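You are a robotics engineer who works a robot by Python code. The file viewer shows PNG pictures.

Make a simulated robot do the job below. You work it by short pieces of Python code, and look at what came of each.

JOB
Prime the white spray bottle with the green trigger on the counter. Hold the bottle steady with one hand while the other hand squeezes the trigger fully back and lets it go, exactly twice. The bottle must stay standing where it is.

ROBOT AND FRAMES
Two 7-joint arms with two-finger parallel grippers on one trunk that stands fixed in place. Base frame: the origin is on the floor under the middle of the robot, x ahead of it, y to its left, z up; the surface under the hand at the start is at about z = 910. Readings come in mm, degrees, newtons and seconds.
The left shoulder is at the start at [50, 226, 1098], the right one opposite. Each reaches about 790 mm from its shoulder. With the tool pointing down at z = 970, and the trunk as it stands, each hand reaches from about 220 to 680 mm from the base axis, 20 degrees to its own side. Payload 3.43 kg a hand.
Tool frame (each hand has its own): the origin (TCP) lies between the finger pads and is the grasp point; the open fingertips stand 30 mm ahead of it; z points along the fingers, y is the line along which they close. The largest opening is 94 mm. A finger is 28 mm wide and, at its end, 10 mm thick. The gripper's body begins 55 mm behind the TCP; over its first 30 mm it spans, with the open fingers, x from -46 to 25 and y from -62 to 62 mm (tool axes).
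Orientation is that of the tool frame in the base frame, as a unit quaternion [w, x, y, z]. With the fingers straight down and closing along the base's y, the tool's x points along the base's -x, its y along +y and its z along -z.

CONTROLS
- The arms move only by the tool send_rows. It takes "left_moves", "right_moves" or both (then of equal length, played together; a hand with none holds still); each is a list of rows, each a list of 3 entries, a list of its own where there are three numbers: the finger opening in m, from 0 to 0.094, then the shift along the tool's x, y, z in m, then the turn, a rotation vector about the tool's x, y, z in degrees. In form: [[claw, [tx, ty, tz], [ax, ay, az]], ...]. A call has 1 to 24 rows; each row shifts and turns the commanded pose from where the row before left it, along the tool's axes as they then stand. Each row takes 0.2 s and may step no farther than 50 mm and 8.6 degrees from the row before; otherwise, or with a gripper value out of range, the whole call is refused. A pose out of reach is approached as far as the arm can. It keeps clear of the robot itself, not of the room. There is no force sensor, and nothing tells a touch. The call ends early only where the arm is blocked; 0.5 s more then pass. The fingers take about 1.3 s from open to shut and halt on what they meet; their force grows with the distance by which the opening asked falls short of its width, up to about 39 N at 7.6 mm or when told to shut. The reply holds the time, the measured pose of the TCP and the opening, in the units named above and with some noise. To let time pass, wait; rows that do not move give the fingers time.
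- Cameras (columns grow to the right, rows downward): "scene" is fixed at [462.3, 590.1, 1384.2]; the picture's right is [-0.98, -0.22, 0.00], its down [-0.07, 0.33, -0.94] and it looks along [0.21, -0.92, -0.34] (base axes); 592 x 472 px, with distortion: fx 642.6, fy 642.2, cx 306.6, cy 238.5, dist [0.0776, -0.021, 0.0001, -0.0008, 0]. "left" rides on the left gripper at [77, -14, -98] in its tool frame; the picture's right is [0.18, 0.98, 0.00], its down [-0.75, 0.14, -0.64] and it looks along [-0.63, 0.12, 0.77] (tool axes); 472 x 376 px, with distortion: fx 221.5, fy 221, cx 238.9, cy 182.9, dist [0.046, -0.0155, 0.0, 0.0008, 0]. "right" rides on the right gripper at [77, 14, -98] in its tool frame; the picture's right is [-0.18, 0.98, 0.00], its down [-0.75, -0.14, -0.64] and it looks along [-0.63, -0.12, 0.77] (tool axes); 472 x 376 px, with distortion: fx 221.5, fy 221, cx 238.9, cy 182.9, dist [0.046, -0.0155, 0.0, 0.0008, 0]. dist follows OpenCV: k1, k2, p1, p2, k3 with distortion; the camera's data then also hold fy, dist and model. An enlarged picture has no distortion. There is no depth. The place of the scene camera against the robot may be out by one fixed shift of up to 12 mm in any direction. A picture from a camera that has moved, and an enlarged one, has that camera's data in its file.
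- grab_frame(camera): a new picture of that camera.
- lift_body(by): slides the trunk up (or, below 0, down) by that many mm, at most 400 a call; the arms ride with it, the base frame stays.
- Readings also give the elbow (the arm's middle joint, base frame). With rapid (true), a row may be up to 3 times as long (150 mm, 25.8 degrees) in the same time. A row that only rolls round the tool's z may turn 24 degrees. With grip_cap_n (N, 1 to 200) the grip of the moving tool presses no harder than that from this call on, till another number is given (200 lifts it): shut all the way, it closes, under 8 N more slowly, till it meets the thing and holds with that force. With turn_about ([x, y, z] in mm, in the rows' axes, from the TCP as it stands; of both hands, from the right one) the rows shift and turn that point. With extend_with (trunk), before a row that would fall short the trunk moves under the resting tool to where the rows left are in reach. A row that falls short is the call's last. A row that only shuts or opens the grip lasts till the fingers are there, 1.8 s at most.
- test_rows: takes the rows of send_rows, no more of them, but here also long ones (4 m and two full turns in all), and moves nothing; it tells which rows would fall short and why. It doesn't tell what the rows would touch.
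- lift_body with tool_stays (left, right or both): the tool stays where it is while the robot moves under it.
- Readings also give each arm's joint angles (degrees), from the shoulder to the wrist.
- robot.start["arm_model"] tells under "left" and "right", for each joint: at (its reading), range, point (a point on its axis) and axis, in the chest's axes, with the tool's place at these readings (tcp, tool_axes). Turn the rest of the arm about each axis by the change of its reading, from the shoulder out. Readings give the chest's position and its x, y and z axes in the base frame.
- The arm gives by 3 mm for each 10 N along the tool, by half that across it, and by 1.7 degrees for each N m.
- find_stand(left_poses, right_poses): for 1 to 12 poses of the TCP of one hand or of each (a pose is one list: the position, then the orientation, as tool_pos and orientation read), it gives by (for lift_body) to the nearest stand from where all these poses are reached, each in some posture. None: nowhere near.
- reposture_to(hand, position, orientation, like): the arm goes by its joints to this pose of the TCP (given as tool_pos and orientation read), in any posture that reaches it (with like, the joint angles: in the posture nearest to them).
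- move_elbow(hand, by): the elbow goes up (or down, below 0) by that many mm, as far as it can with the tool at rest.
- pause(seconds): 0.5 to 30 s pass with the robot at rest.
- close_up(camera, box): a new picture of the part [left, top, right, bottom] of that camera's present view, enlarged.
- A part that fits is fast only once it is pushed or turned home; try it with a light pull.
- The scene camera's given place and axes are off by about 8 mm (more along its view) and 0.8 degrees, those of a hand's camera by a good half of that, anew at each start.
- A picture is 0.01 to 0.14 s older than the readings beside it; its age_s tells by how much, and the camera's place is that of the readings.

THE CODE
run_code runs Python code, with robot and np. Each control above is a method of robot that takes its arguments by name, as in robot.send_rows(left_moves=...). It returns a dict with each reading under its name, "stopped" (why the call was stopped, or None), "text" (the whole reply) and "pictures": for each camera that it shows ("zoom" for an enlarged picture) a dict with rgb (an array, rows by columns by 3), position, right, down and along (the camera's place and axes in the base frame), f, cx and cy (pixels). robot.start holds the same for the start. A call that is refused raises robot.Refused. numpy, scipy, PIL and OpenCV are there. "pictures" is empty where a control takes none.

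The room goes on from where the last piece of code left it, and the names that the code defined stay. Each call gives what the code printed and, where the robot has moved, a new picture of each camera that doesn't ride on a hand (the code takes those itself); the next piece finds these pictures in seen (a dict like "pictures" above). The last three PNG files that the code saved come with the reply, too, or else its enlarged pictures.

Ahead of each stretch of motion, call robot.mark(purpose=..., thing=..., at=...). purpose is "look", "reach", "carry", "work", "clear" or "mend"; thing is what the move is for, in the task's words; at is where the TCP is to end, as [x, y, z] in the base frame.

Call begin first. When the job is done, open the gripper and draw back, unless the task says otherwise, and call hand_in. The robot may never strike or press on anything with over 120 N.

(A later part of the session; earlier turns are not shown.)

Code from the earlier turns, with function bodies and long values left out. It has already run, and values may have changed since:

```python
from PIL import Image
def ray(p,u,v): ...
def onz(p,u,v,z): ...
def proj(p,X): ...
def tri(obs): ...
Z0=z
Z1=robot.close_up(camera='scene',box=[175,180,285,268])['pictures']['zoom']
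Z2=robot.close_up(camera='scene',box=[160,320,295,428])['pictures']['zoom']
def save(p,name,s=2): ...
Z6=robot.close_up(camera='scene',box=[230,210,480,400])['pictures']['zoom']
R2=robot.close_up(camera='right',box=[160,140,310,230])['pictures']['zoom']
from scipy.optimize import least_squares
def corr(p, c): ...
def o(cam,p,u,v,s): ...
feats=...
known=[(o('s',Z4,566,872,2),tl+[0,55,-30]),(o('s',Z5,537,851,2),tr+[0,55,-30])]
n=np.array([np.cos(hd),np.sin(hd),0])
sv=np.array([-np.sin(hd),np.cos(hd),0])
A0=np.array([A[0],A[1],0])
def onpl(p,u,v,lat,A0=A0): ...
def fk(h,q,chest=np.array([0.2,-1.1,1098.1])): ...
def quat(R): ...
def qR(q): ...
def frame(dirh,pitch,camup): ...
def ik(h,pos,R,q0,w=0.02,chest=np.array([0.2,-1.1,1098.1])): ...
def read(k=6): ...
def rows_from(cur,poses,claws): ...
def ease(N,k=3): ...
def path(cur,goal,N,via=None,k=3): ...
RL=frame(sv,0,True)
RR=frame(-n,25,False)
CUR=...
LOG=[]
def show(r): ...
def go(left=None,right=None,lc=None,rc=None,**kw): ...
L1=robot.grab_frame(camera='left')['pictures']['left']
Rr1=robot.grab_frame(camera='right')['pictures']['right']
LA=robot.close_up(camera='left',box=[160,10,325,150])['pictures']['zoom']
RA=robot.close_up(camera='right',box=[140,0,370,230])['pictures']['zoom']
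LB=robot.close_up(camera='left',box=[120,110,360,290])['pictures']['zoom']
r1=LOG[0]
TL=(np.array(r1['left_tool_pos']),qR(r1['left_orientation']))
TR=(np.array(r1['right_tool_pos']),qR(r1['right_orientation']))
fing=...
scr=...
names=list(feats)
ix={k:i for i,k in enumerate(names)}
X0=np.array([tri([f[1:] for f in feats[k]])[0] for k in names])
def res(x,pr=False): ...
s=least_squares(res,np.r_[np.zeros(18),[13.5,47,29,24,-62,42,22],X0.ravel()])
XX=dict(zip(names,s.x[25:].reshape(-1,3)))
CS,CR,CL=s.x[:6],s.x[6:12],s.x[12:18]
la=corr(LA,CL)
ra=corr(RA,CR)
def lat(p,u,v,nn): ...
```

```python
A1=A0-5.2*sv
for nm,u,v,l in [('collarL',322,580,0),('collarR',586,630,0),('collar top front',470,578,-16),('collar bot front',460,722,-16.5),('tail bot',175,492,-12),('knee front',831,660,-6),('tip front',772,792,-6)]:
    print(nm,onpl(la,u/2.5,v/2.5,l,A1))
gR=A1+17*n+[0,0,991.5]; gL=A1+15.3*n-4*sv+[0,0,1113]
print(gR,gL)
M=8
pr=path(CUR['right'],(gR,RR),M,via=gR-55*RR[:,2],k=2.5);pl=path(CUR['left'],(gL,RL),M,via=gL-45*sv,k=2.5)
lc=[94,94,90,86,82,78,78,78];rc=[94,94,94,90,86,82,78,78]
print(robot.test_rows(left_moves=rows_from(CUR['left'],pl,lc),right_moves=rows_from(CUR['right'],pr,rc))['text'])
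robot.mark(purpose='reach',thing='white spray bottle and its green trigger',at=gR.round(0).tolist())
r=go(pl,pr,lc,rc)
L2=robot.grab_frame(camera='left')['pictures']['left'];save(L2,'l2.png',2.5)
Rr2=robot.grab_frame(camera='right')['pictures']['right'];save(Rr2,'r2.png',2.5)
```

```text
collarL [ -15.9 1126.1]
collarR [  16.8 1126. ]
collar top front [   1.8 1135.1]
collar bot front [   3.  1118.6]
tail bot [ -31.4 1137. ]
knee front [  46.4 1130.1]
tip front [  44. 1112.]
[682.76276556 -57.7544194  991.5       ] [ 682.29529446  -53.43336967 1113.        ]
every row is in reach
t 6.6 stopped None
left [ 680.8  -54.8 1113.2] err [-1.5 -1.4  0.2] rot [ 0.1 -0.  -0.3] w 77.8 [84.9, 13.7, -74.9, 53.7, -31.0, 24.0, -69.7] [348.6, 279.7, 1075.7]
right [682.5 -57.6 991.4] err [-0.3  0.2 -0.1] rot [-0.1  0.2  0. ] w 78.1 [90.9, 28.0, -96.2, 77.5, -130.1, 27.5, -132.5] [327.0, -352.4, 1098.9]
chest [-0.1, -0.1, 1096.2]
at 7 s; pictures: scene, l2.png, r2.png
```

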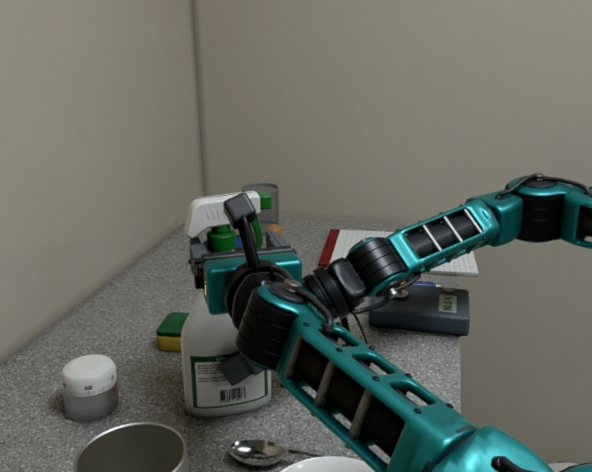

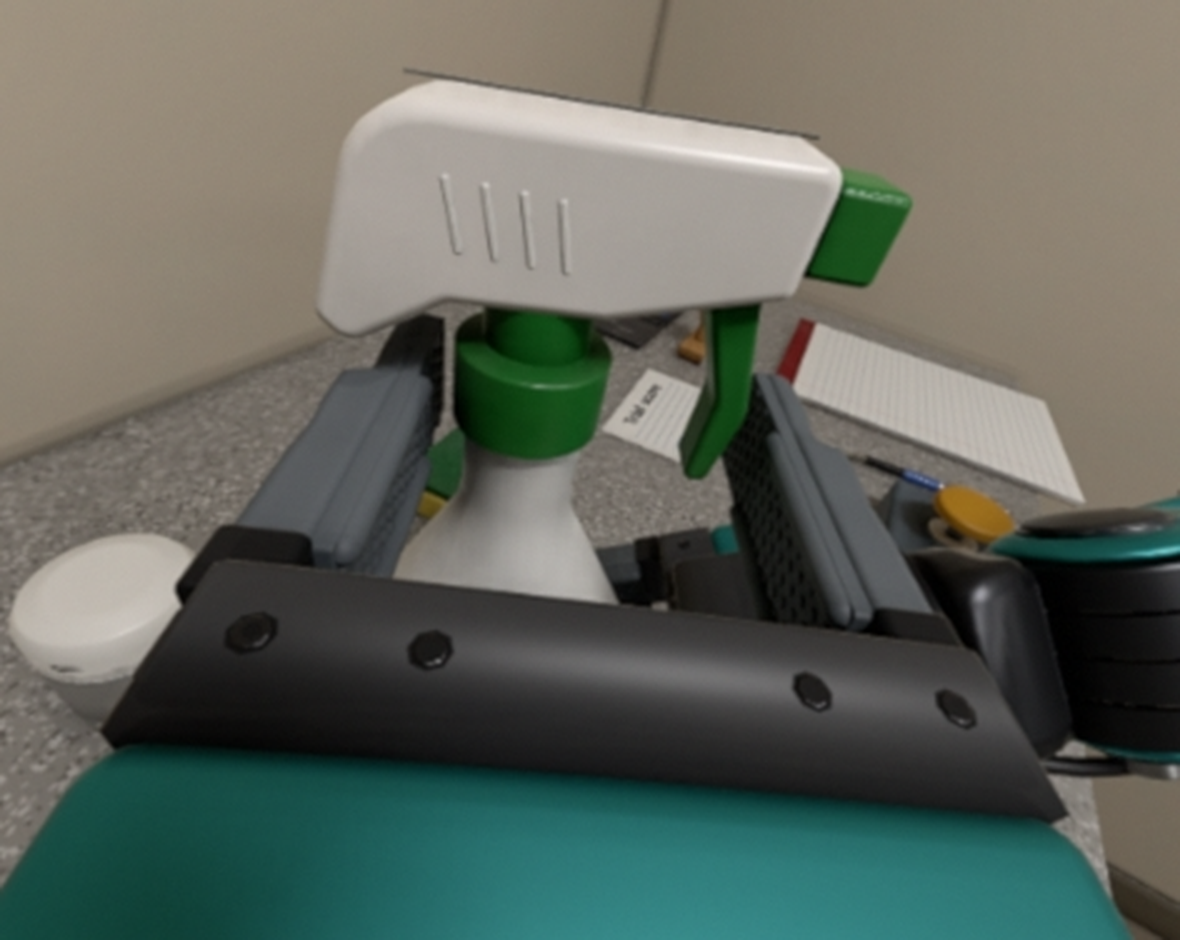

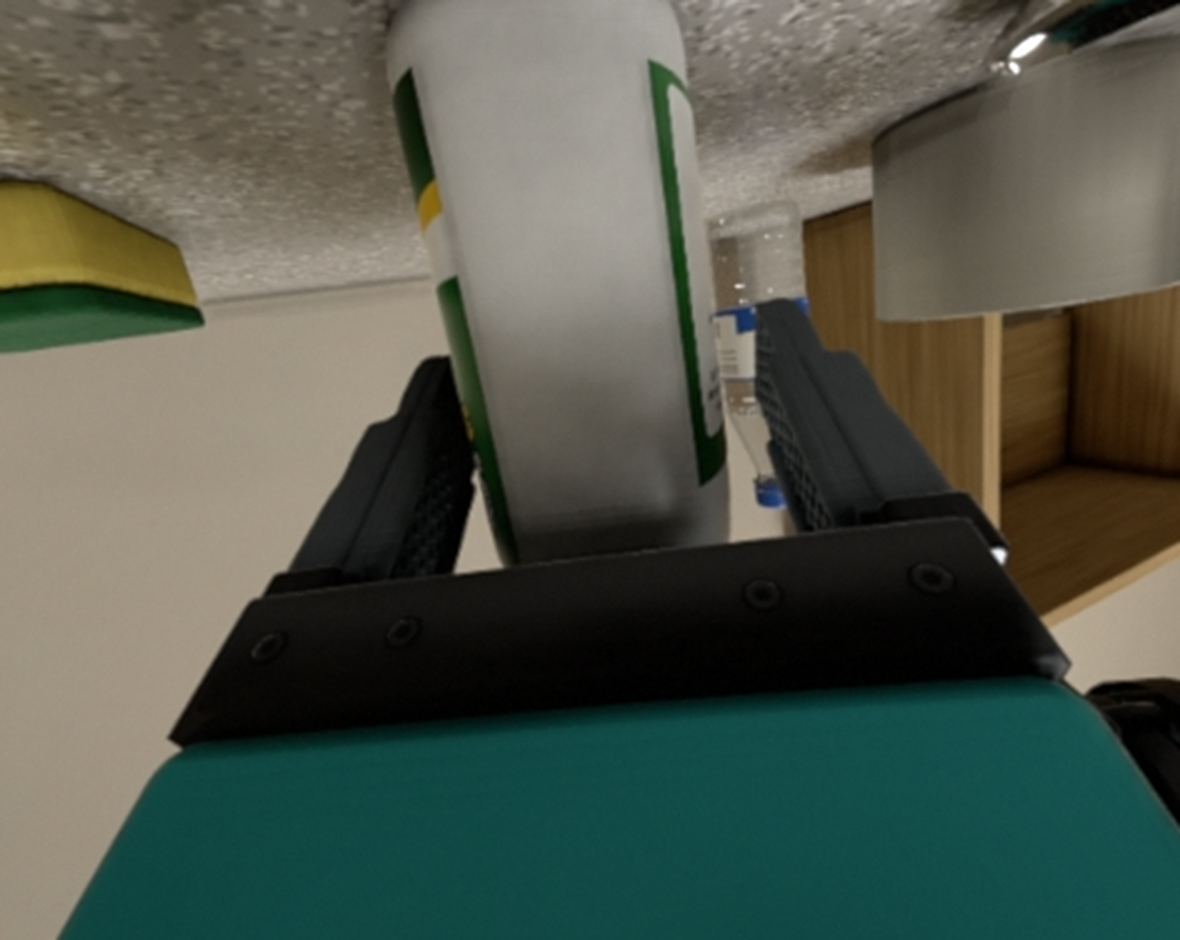

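```python
LC=robot.close_up(camera='left',box=[140,90,340,250])['pictures']['zoom'];save(LC,'lc.png',2.5)
r2=LOG[-1]
def toolcam(p,c,r,h):
    q=corr(p,c);T=np.array(r[h+'_tool_pos']);R=qR(r[h+'_orientation'])
    q['position']=R.T@(q['position']-T)
    for k in ('right','down','along'): q[k]=R.T@q[k]
    return q
rr2=corr(Rr2,CR);l2=corr(L2,CL)
TR2=np.array(r2['right_tool_pos']);TL2=np.array(r2['left_tool_pos'])
print('right tcp lat',(TR2-A1)@sv,'left tcp n',(TL2-A1)@n)
def lat1(p,u,v,nn):
    oo,d=ray(p,u,v);t=(nn-(oo-A1)@n)/(d@n);X=oo+t*d-A1;return np.array([X@sv,X[2]]).round(1)
for nm,u,v,nn in [('lab far',411,68,45),('lab near',648,59,45),('lab near top',700,485,45),('finger far',445,357,-3),('finger near',757,304,-3)]:
    print(nm,lat1(rr2,u/2.5,v/2.5,nn))
print(tri([(rr2,648/2.5,59/2.5),(ra,601/2.5,40/2.5),(corr(Z2,CS),945/2,659/2)]))
for nm,a,b in [('topB',(404,70),(281,50)),('topF',(818,137),(919,158)),('rib1t',(445,176),(342,204)),('rib4b',(567,272),(526,370)),('tip',(697,474),(750,790))]:
    X,e=tri([(l2,a[0]/2.5,a[1]/2.5),(la,b[0]/2.5,b[1]/2.5)]);print(nm,round((X-A1)@n,1),round((X-A1)@sv,1),X[2].round(1),np.round(e,1))
for nm,u,v,l in [('collarL',455,385,0),('collarR',604,400,0),('collar top front',533,387,-16),('collar bot front',528,457,-16.5),('knee front',748,412,-6),('tip front',709,474,-6)]:
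    print(nm,onpl(l2,u/2.5,v/2.5,l,A1))
```

```text
right tcp lat -0.26298882439961835 left tcp n 17.271999349059122
lab far [ 17.1 921.3]
lab near [-19.6 927.4]
lab near top [-19.3 996.5]
finger far [ 40.4 966.8]
finger near [-41.7 967.2]
(array([648.62186421, -54.45163494, 927.50170295]), [0.10685422055328543, 0.20189549937060797, 0.2857552744636452])
topB -23.3 -7.9 1178.5 [0.4 0.4]
topF 43.0 8.6 1179.9 [0. 0.]
rib1t -15.9 -15.6 1168.2 [0.5 0.5]
rib4b 3.7 -8.6 1155.3 [0.7 0.7]
tip 41.3 -3.9 1110.6 [0.4 0.4]
collarL [ -17.1 1122.7]
collarR [  15.6 1124.7]
collar top front [-1.0000e-01  1.1357e+03]
collar bot front [7.0000e-01 1.1191e+03]
knee front [  45.5 1131.2]
tip front [  42.8 1112.7]
at 7 s; pictures: lc.png
```

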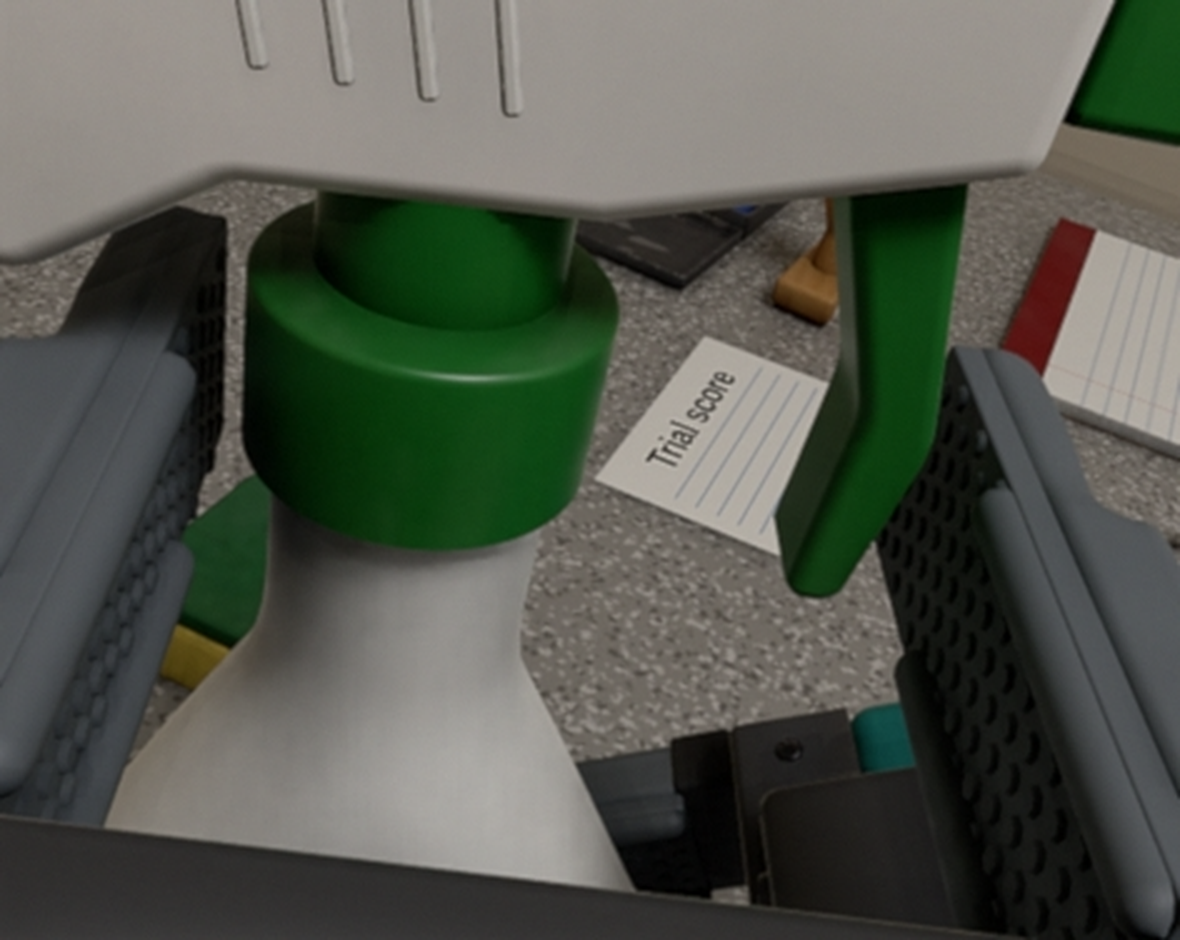

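```python
lct=toolcam(LC,CL,r2,'left')
def tpl(p,u,v,ax,val):
    oo,d=ray(p,u,v);return (oo+d*(val-oo[ax])/d[ax]).round(1)
print('fingers',tpl(lct,224/2.5,218/2.5,2,28.9),tpl(lct,952/2.5,349/2.5,2,28.9))
print('collar',tpl(lct,245/2.5,380/2.5,2,4),tpl(lct,600/2.5,400/2.5,2,4),'knee',tpl(lct,932/2.5,445/2.5,2,-2),'tip',tpl(lct,840/2.5,588/2.5,2,-2))
SC0=robot.close_up(camera='scene',box=[175,180,285,268])['pictures']['zoom']
g=CUR['right'][0]-0.5*sv
robot.mark(purpose='work',thing='hold the white spray bottle steady',at=g.round(0).tolist())
r=go(right=[(g,RR)]*6,rc=[72,66,61.5,57,51,51])
L3=robot.grab_frame(camera='left')['pictures']['left']
Rr3=robot.grab_frame(camera='right')['pictures']['right'];save(Rr3,'r3.png',2.5)
LD=robot.close_up(camera='left',box=[140,90,340,250])['pictures']['zoom'];save(LD,'ld.png',2.5)
```

```text
fingers [ 11.4 -42.1  28.9] [10.4 39.4 28.9]
collar [  8.4 -34.9   4. ] [12.3 -1.9  4. ] knee [17. 28. -2.] tip [-1.3 25.1 -2. ]
t 8.4 stopped None
left [ 680.9  -54.4 1113.3] err [-1.4 -1.   0.3] rot [ 0.  -0.1 -0.1] w 77.8 [84.9, 13.8, -75.0, 53.8, -31.0, 23.9, -69.7] [348.6, 279.7, 1075.7]
right [682.5 -57.6 991.2] err [-0.  -0.3 -0.3] rot [-0.   0.1 -0.1] w 59.3 [91.0, 28.1, -96.1, 77.7, -130.1, 27.8, -132.3] [327.0, -352.4, 1098.9]
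chest [-0.1, -0.1, 1096.2]
at 8 s; pictures: scene, r3.png, ld.png
```

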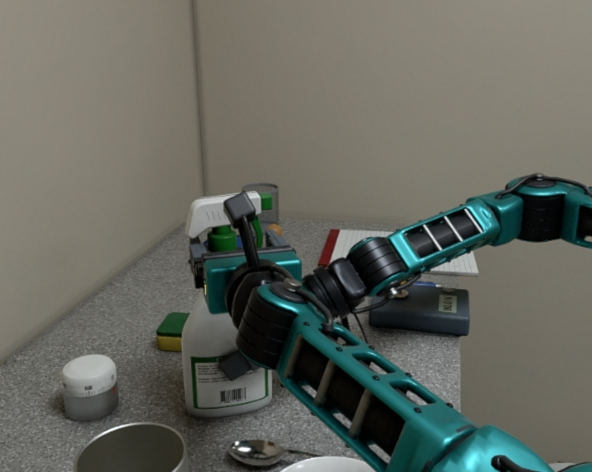

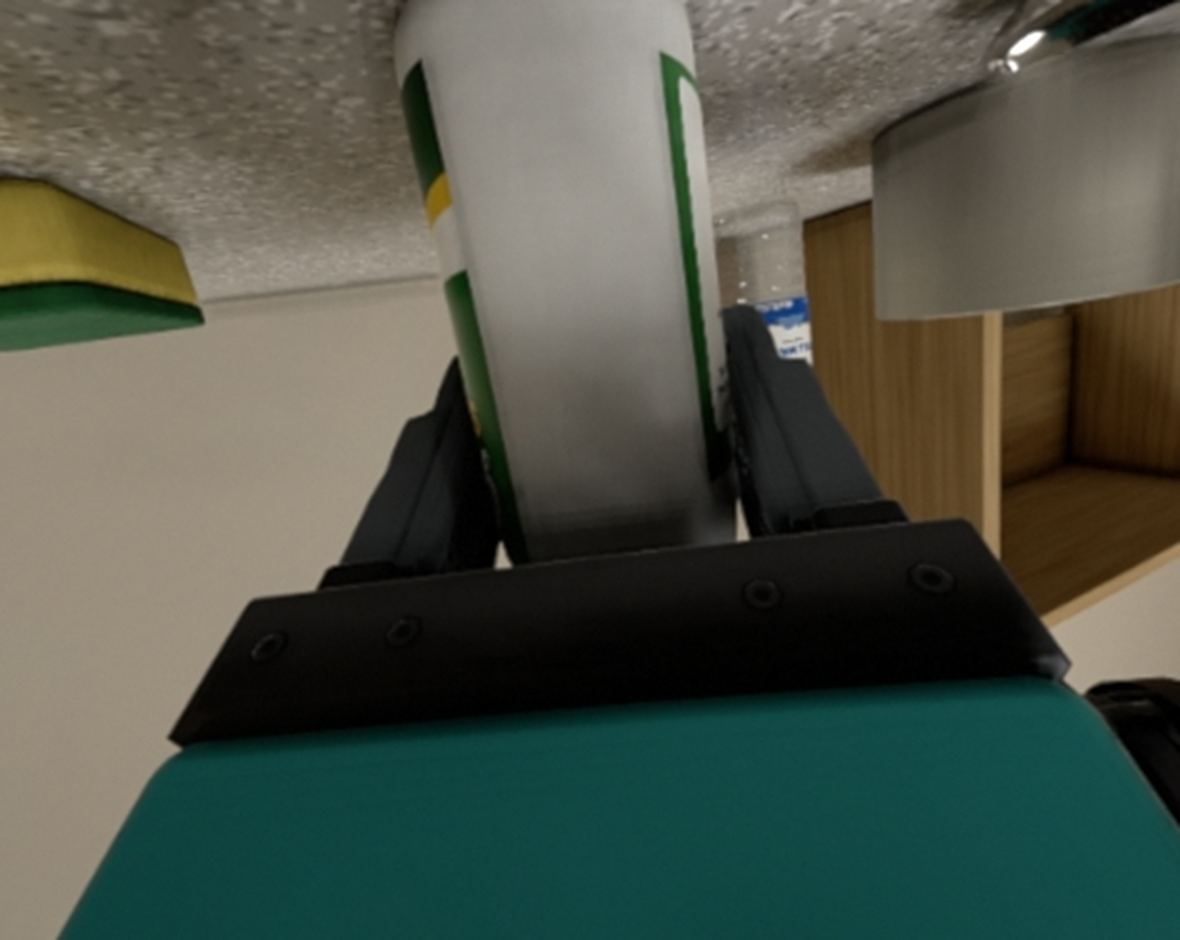

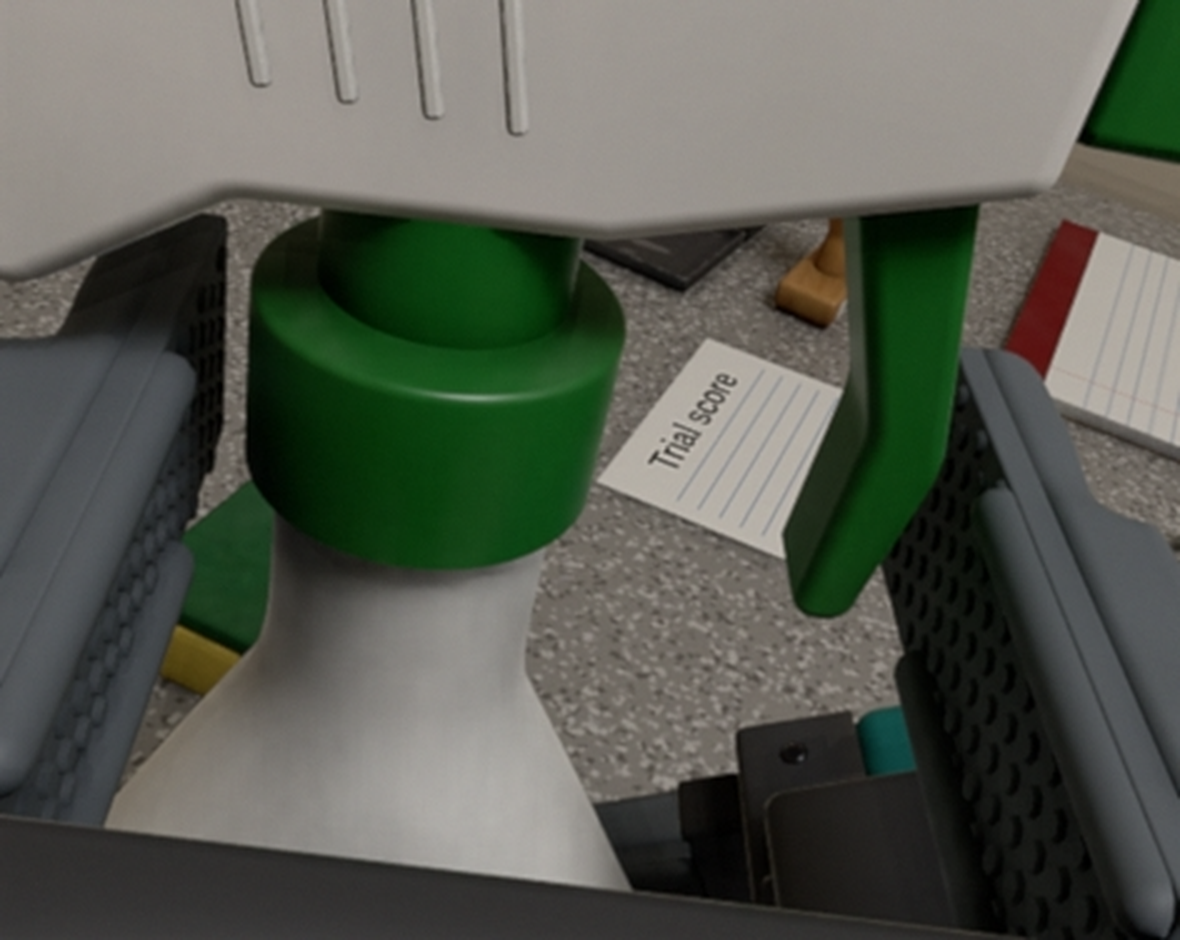

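```python
ldt=toolcam(LD,CL,LOG[-1],'left')
print('collar',tpl(ldt,249/2.5,400/2.5,2,1.7),tpl(ldt,607/2.5,420/2.5,2,1.7),'knee',tpl(ldt,944/2.5,465/2.5,2,-4.3),'tip',tpl(ldt,850/2.5,608/2.5,2,-4.3))
BL=CUR['left'][0]-1.8*n
def Lp(w): return (BL-n*max(0,62.5-w)/2,RL)
cmd=[73,68,64,60.5,57,53.5,50]; act=[73,68,64,61.5,59,56,53]
poses=[(CUR['left'][0]-0.9*n,RL)]+[Lp(w) for w in act[1:]]
robot.mark(purpose='work',thing='squeeze the green trigger fully back, first time',at=Lp(47)[0].round(0).tolist())
r=go(left=poses,lc=cmd)
LE=robot.close_up(camera='left',box=[140,90,340,250])['pictures']['zoom'];save(LE,'le.png',2.5)
```

```text
collar [  7.7 -34.    1.7] [11.6 -1.1  1.7] knee [16.4 28.9 -4.3] tip [-1.9 26.  -4.3]
t 10.9 stopped None
left [ 688.1  -49.3 1112.2] err [ 0.1  0.9 -0.8] rot [ 0.1 -0.3  0.1] w 54.4 [84.7, 13.0, -74.1, 51.5, -31.0, 25.2, -70.8] [349.3, 275.9, 1075.6]
right [682.3 -57.8 991.4] err [-0.2 -0.5 -0.1] rot [-0.1  0.3 -0.2] w 59.3 [91.0, 28.1, -96.0, 77.8, -130.3, 28.2, -132.0] [327.0, -352.4, 1098.9]
chest [0.0, -0.1, 1096.2]
at 11 s; pictures: scene, le.png
```

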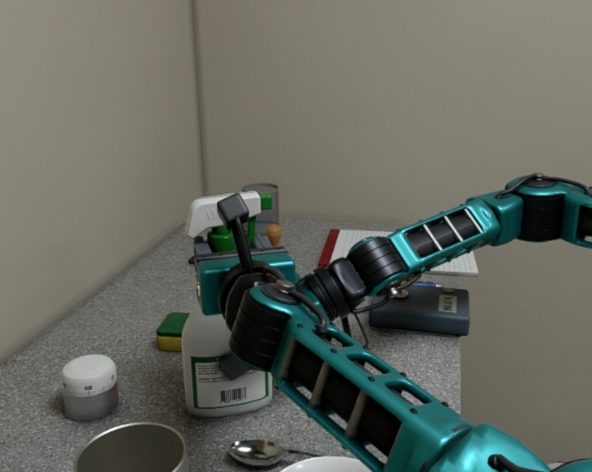

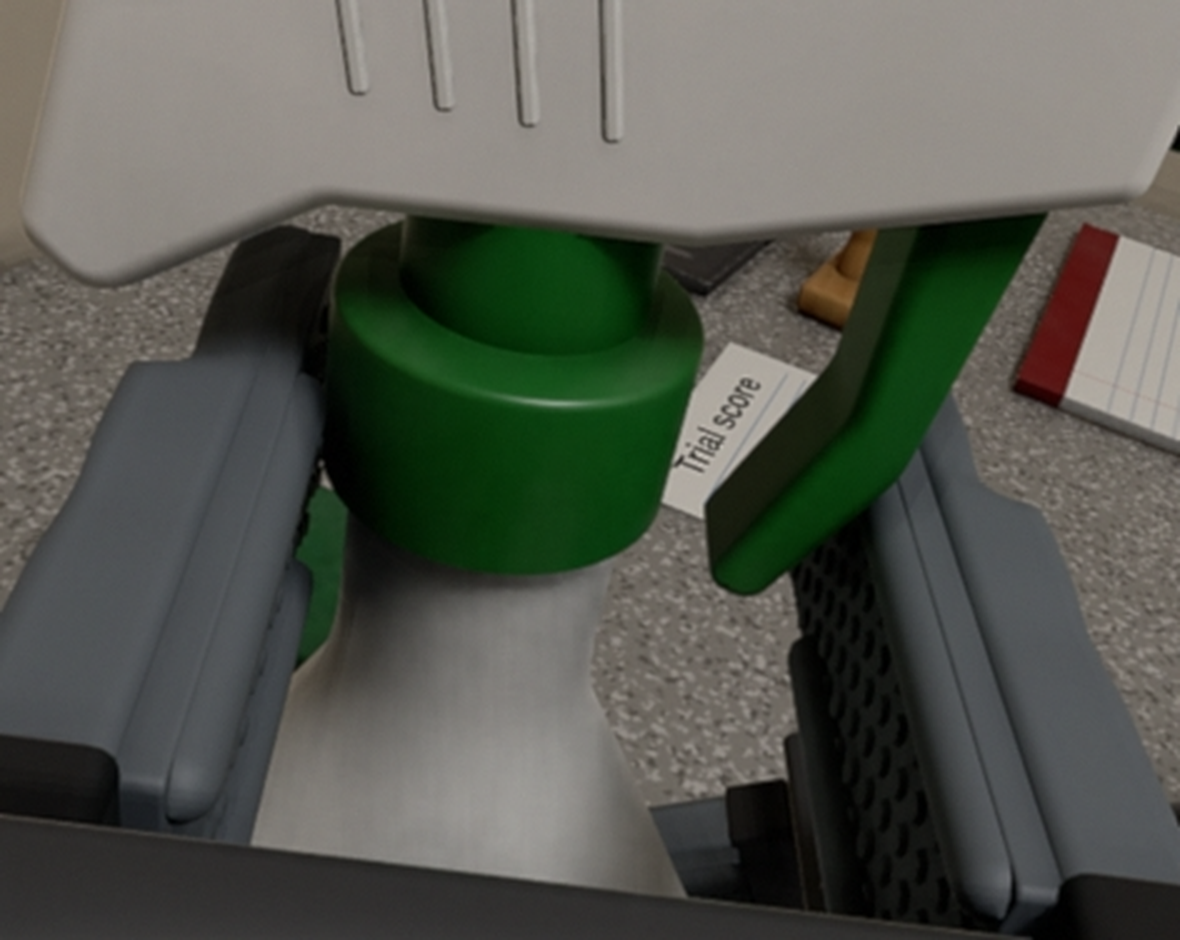

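```python
r=go(left=[Lp(52),Lp(51),Lp(51)],lc=[46.5,42,42])
LF=robot.close_up(camera='left',box=[140,90,340,250])['pictures']['zoom'];save(LF,'lf.png',2.5)
```

```text
t 11.8 stopped None
left [ 688.4  -49.4 1112.3] err [-0.5  0.4 -0.7] rot [ 0.2 -0.2  0.2] w 54.1 [84.9, 13.0, -74.3, 51.6, -31.1, 25.0, -70.5] [349.3, 275.9, 1075.6]
right [682.5 -57.9 991.4] err [-0.  -0.6 -0.1] rot [-0.1  0.4 -0.2] w 59.3 [91.1, 28.1, -96.1, 77.8, -130.0, 28.0, -132.3] [327.4, -351.6, 1101.2]
chest [0.1, -0.1, 1096.2]
at 12 s; pictures: scene, lf.png
```

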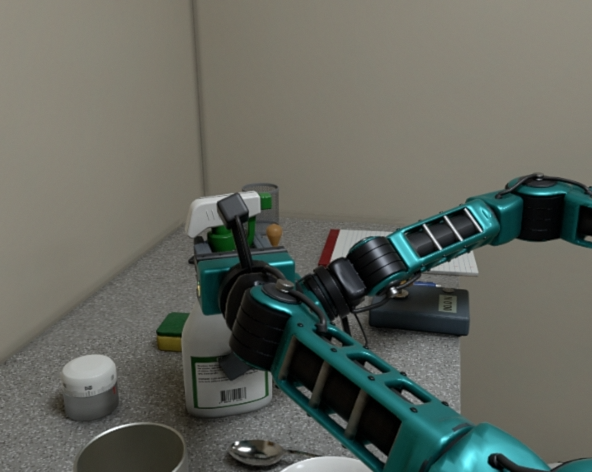

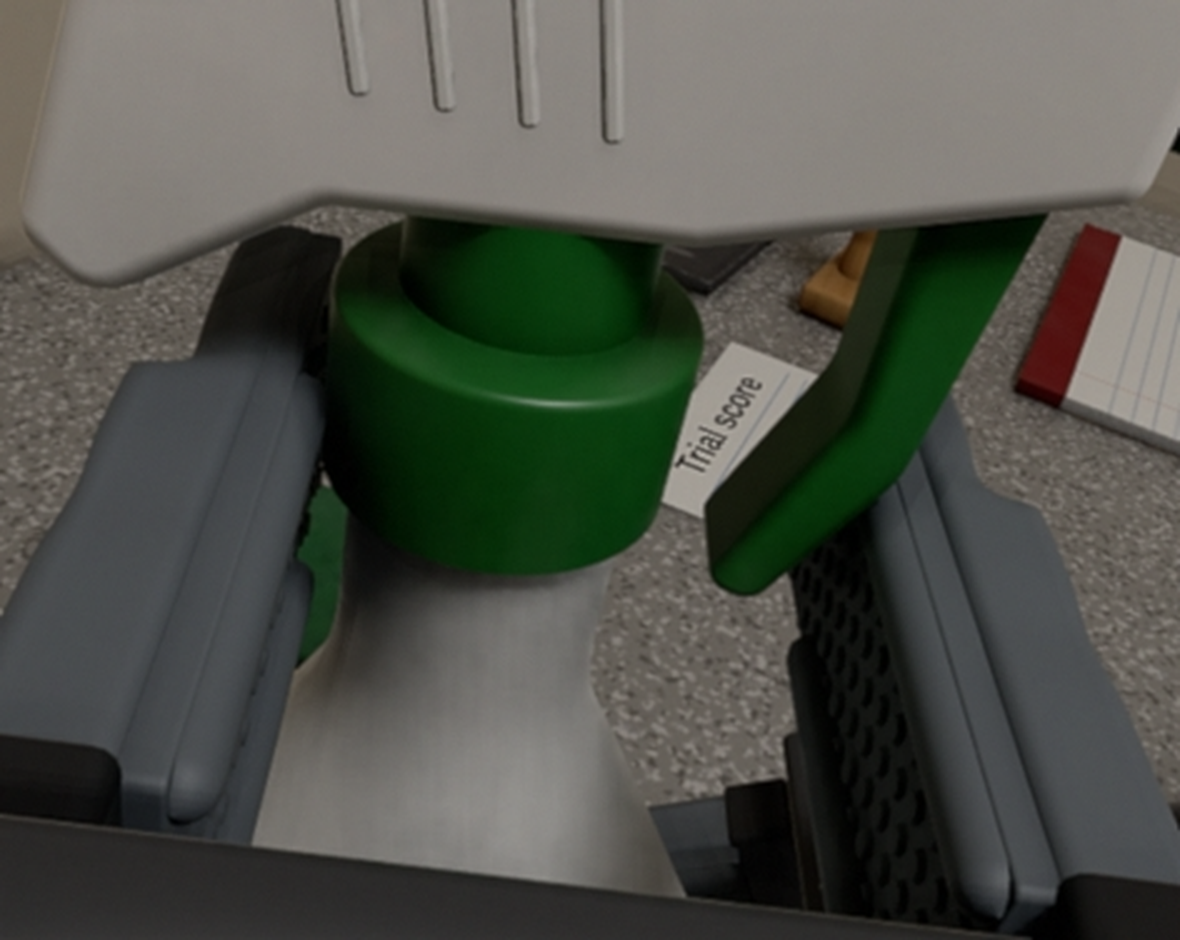

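```python
lft=toolcam(LF,CL,LOG[-1],'left')
c0=tpl(ldt,607/2.5,420/2.5,2,1.7);c1=tpl(lft,686/2.5,425/2.5,2,1.7)
t0=tpl(ldt,823/2.5,612/2.5,2,-4.3)-c0;t1=tpl(lft,745/2.5,590/2.5,2,-4.3)-c1
k0=tpl(ldt,944/2.5,465/2.5,2,-4.3)-c0;k1=tpl(lft,903/2.5,472/2.5,2,-4.3)-c1
print(t0,t1,k0,k1,np.degrees(np.arctan2(*(t0-k0)[[1,0]])),np.degrees(np.arctan2(*(t1-k1)[[1,0]])))
q=robot.close_up(camera='left',box=[320,50,400,125])['pictures']['zoom'];save(q,'noz.png',2)
q=robot.close_up(camera='scene',box=[175,180,285,268])['pictures']['zoom'];save(q,'sc.png',2)
```

```text
[-14.5  24.7  -6. ] [-13.3   8.6  -6. ] [ 4.8 30.  -6. ] [ 2.7 18.5 -6. ] -164.64445058557817 -148.2528495426089
at 12 s; pictures: noz.png, sc.png
```

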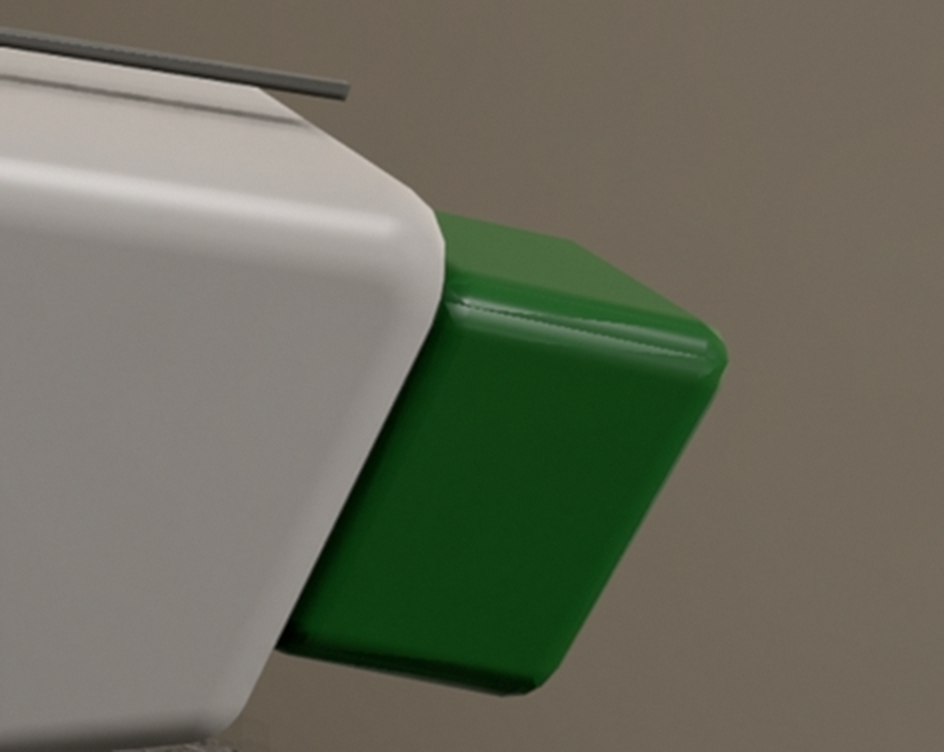

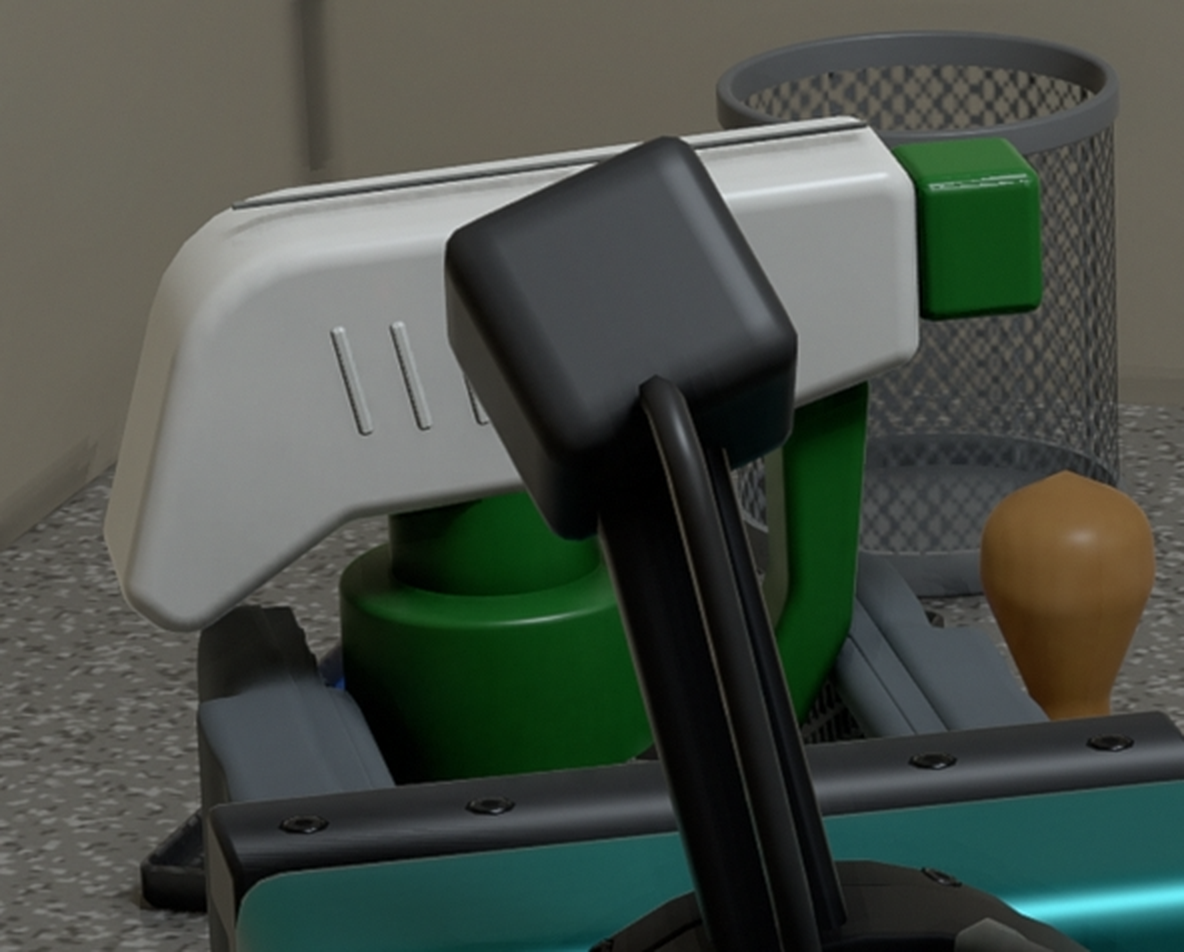

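```python
robot.mark(purpose='work',thing='let the green trigger go, first time',at=BL.round(0).tolist())
r=go(left=[Lp(54),Lp(58),Lp(63),Lp(70),Lp(70)],lc=[53,58,64,72,72])
LG=robot.close_up(camera='left',box=[140,90,340,250])['pictures']['zoom'];save(LG,'lg.png',2.5)
```

```text
t 13.7 stopped None
left [ 683.4  -52.9 1111.3] err [-0.5 -0.3 -1.7] rot [0.2 0.1 0.1] w 72.6 [84.9, 13.7, -74.8, 53.4, -31.2, 24.0, -69.6] [350.7, 279.2, 1073.8]
right [682.1 -57.1 991.2] err [-0.4  0.2 -0.3] rot [ 0.1  0.  -0. ] w 59.3 [90.7, 28.1, -95.8, 77.9, -131.0, 27.9, -131.7] [325.8, -352.3, 1097.7]
chest [-0.1, -0.2, 1096.2]
at 14 s; pictures: scene, lg.png
```

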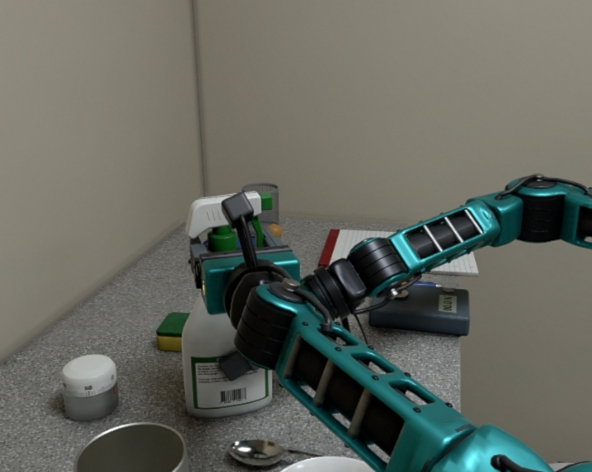

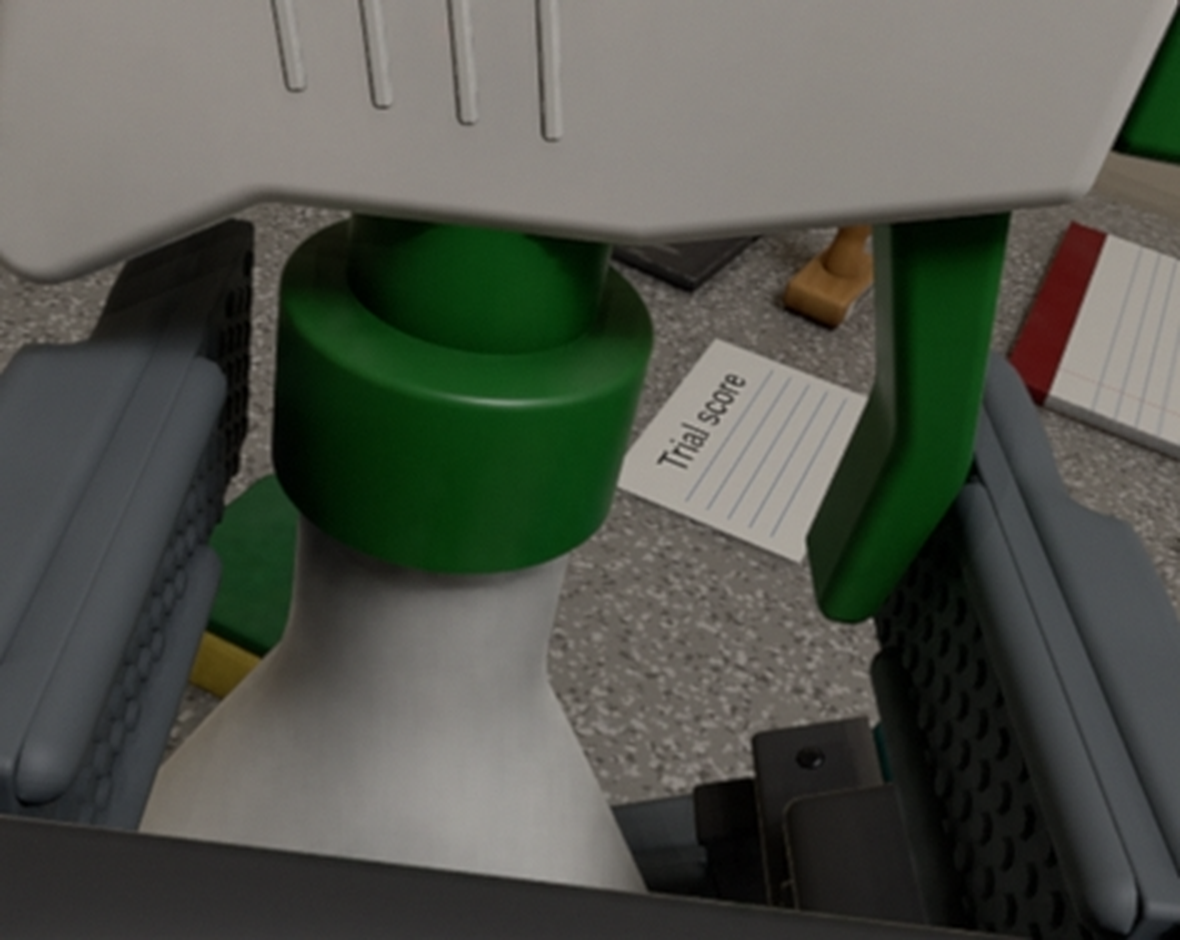

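```python
robot.mark(purpose='work',thing='squeeze the green trigger fully back, second time',at=Lp(53)[0].round(0).tolist())
r=go(left=[Lp(w) for w in [67,62,59,55.5,53.5,53,53]],lc=[67,62,57.5,53,49,44,44])
LH=robot.close_up(camera='left',box=[140,90,340,250])['pictures']['zoom'];save(LH,'lh.png',2.5)
```

```text
t 16.4 stopped None
left [ 688.   -51.  1111.5] err [-0.  -0.8 -1.5] rot [ 0.3 -0.2 -0. ] w 53.8 [84.8, 13.0, -74.2, 51.4, -31.3, 25.2, -70.5] [349.2, 272.2, 1075.5]
right [682.4 -57.5 991.1] err [-0.1 -0.2 -0.4] rot [ 0.1  0.2 -0. ] w 59.3 [90.8, 28.1, -95.8, 77.9, -130.8, 28.1, -131.7] [326.7, -352.5, 1099.9]
chest [0.1, -0.1, 1096.2]
at 16 s; pictures: scene, lh.png
```

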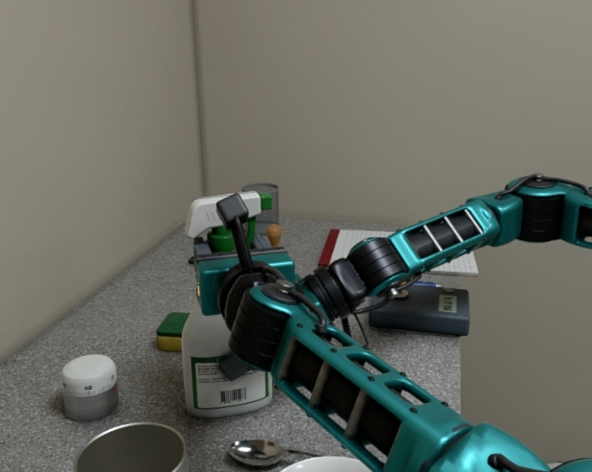

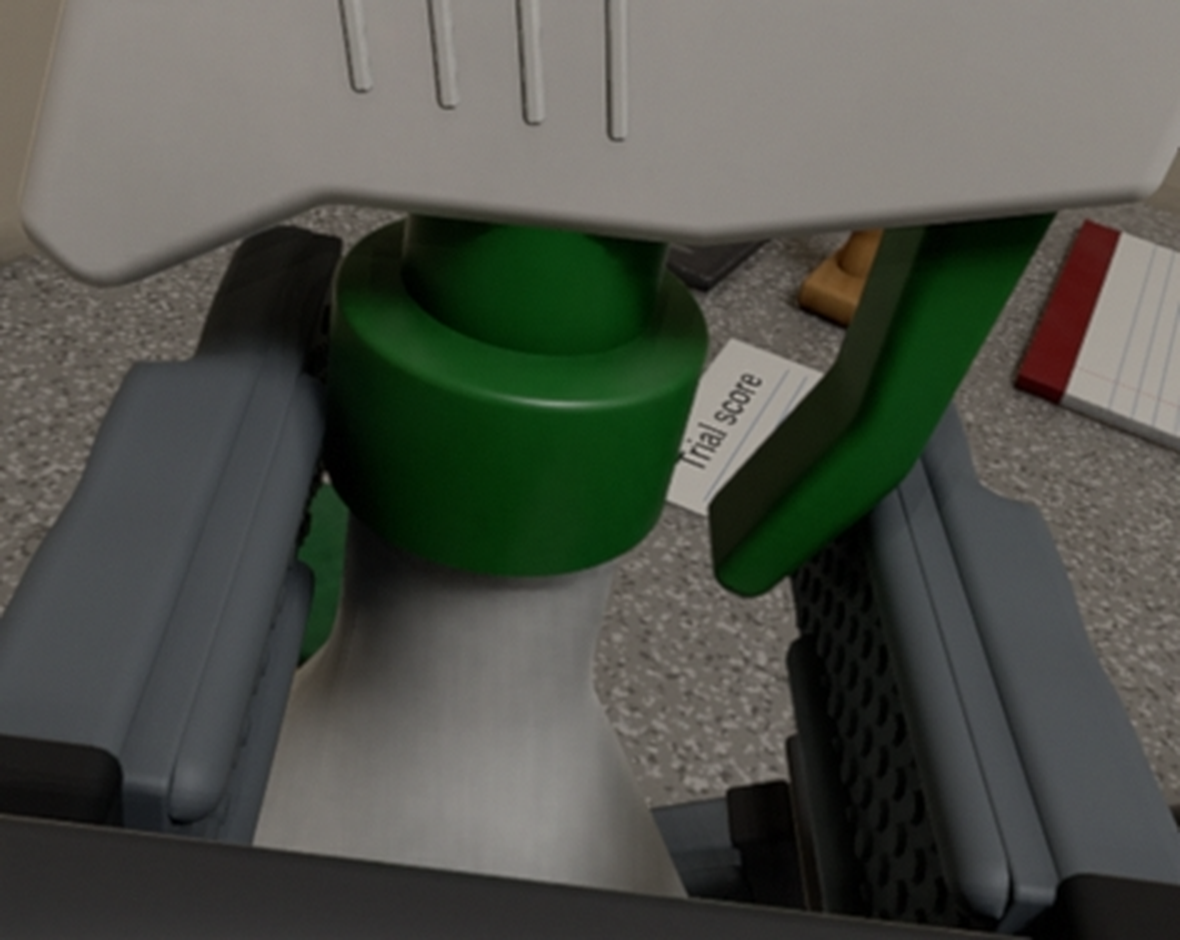

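```python
robot.mark(purpose='work',thing='let the green trigger go, second time',at=BL.round(0).tolist())
r=go(left=[Lp(54),Lp(58),Lp(63),Lp(70),Lp(70)],lc=[53,58,65,75,86])
LI=robot.close_up(camera='left',box=[140,90,340,250])['pictures']['zoom'];save(LI,'li.png',2.5)
```

```text
t 18.8 stopped None
left [ 683.3  -50.6 1112.4] err [-0.6  2.  -0.6] rot [ 0.1 -0.2 -0.1] w 86.3 [84.9, 13.5, -74.5, 52.8, -31.4, 24.4, -69.8] [349.4, 278.3, 1073.9]
right [682.4 -57.7 990.9] err [-0.1 -0.4 -0.6] rot [ 0.2 -0.2 -0. ] w 59.3 [90.5, 28.2, -95.7, 77.9, -131.5, 27.7, -131.5] [327.5, -355.5, 1095.1]
chest [-0.3, -0.2, 1096.2]
at 19 s; pictures: scene, li.png
```

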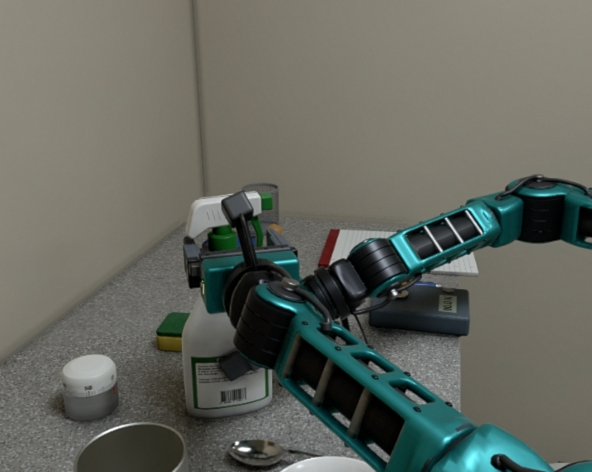

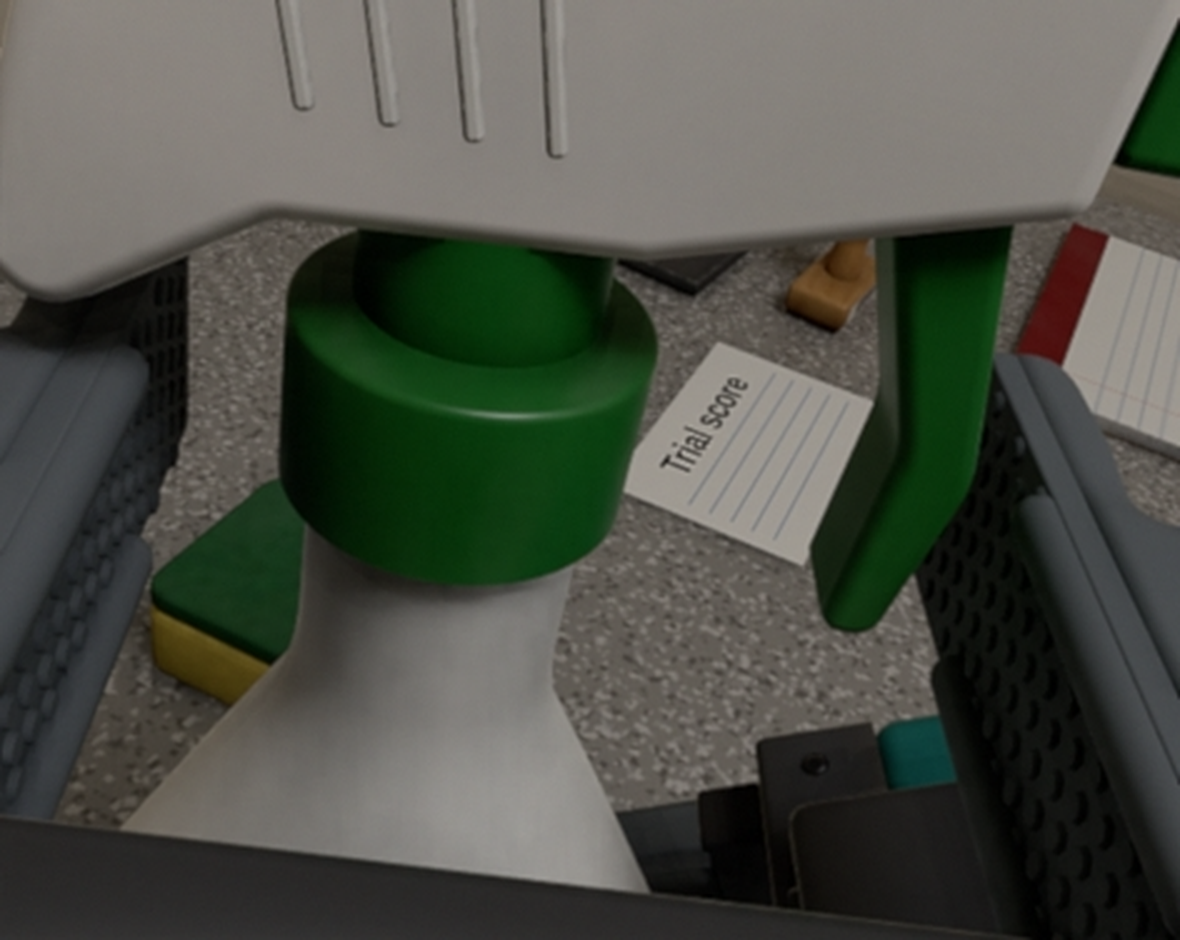

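```python
eL=CUR['left'][0]-150*sv; eR=CUR['right'][0]-150*RR[:,2]
pl=path(CUR['left'],(eL,RL),9); pl+= [pl[-1]]*3
pr=[CUR['right']]*4+path(CUR['right'],(eR,RR),8)
lc=[94]*12; rc=[60,68,80,94]+[94]*8
print(robot.test_rows(left_moves=rows_from(CUR['left'],pl,lc),right_moves=rows_from(CUR['right'],pr,rc))['text'])
robot.mark(purpose='clear',thing='white spray bottle',at=eR.round(0).tolist())
r=go(pl,pr,lc,rc)
Lz=robot.grab_frame(camera='left')['pictures']['left'];save(Lz,'lz.png',2)
q=robot.close_up(camera='scene',box=[150,170,330,430])['pictures']['zoom']
Image.fromarray(np.hstack([Z0['rgb'],q['rgb']])).save('cmp.png')
```

```text
every row is in reach
t 21.7 stopped None
left [ 610.    79.5 1112.6] err [-0.7  1.1 -0.4] rot [ 0.1 -0.2 -0.1] w 94.1 [81.2, 42.9, -73.8, 85.0, -31.5, 22.3, -64.4] [285.7, 419.1, 1065.2]
right [ 564.3 -122.8 1056.2] err [0.5 0.8 1.3] rot [ 0.1  0.2 -0. ] w 93.8 [97.8, 52.0, -91.8, 112.3, -130.0, 40.6, -127.3] [250.0, -452.2, 1120.6]
chest [-0.1, -0.1, 1096.2]
at 22 s; pictures: scene, lz.png, cmp.png
```

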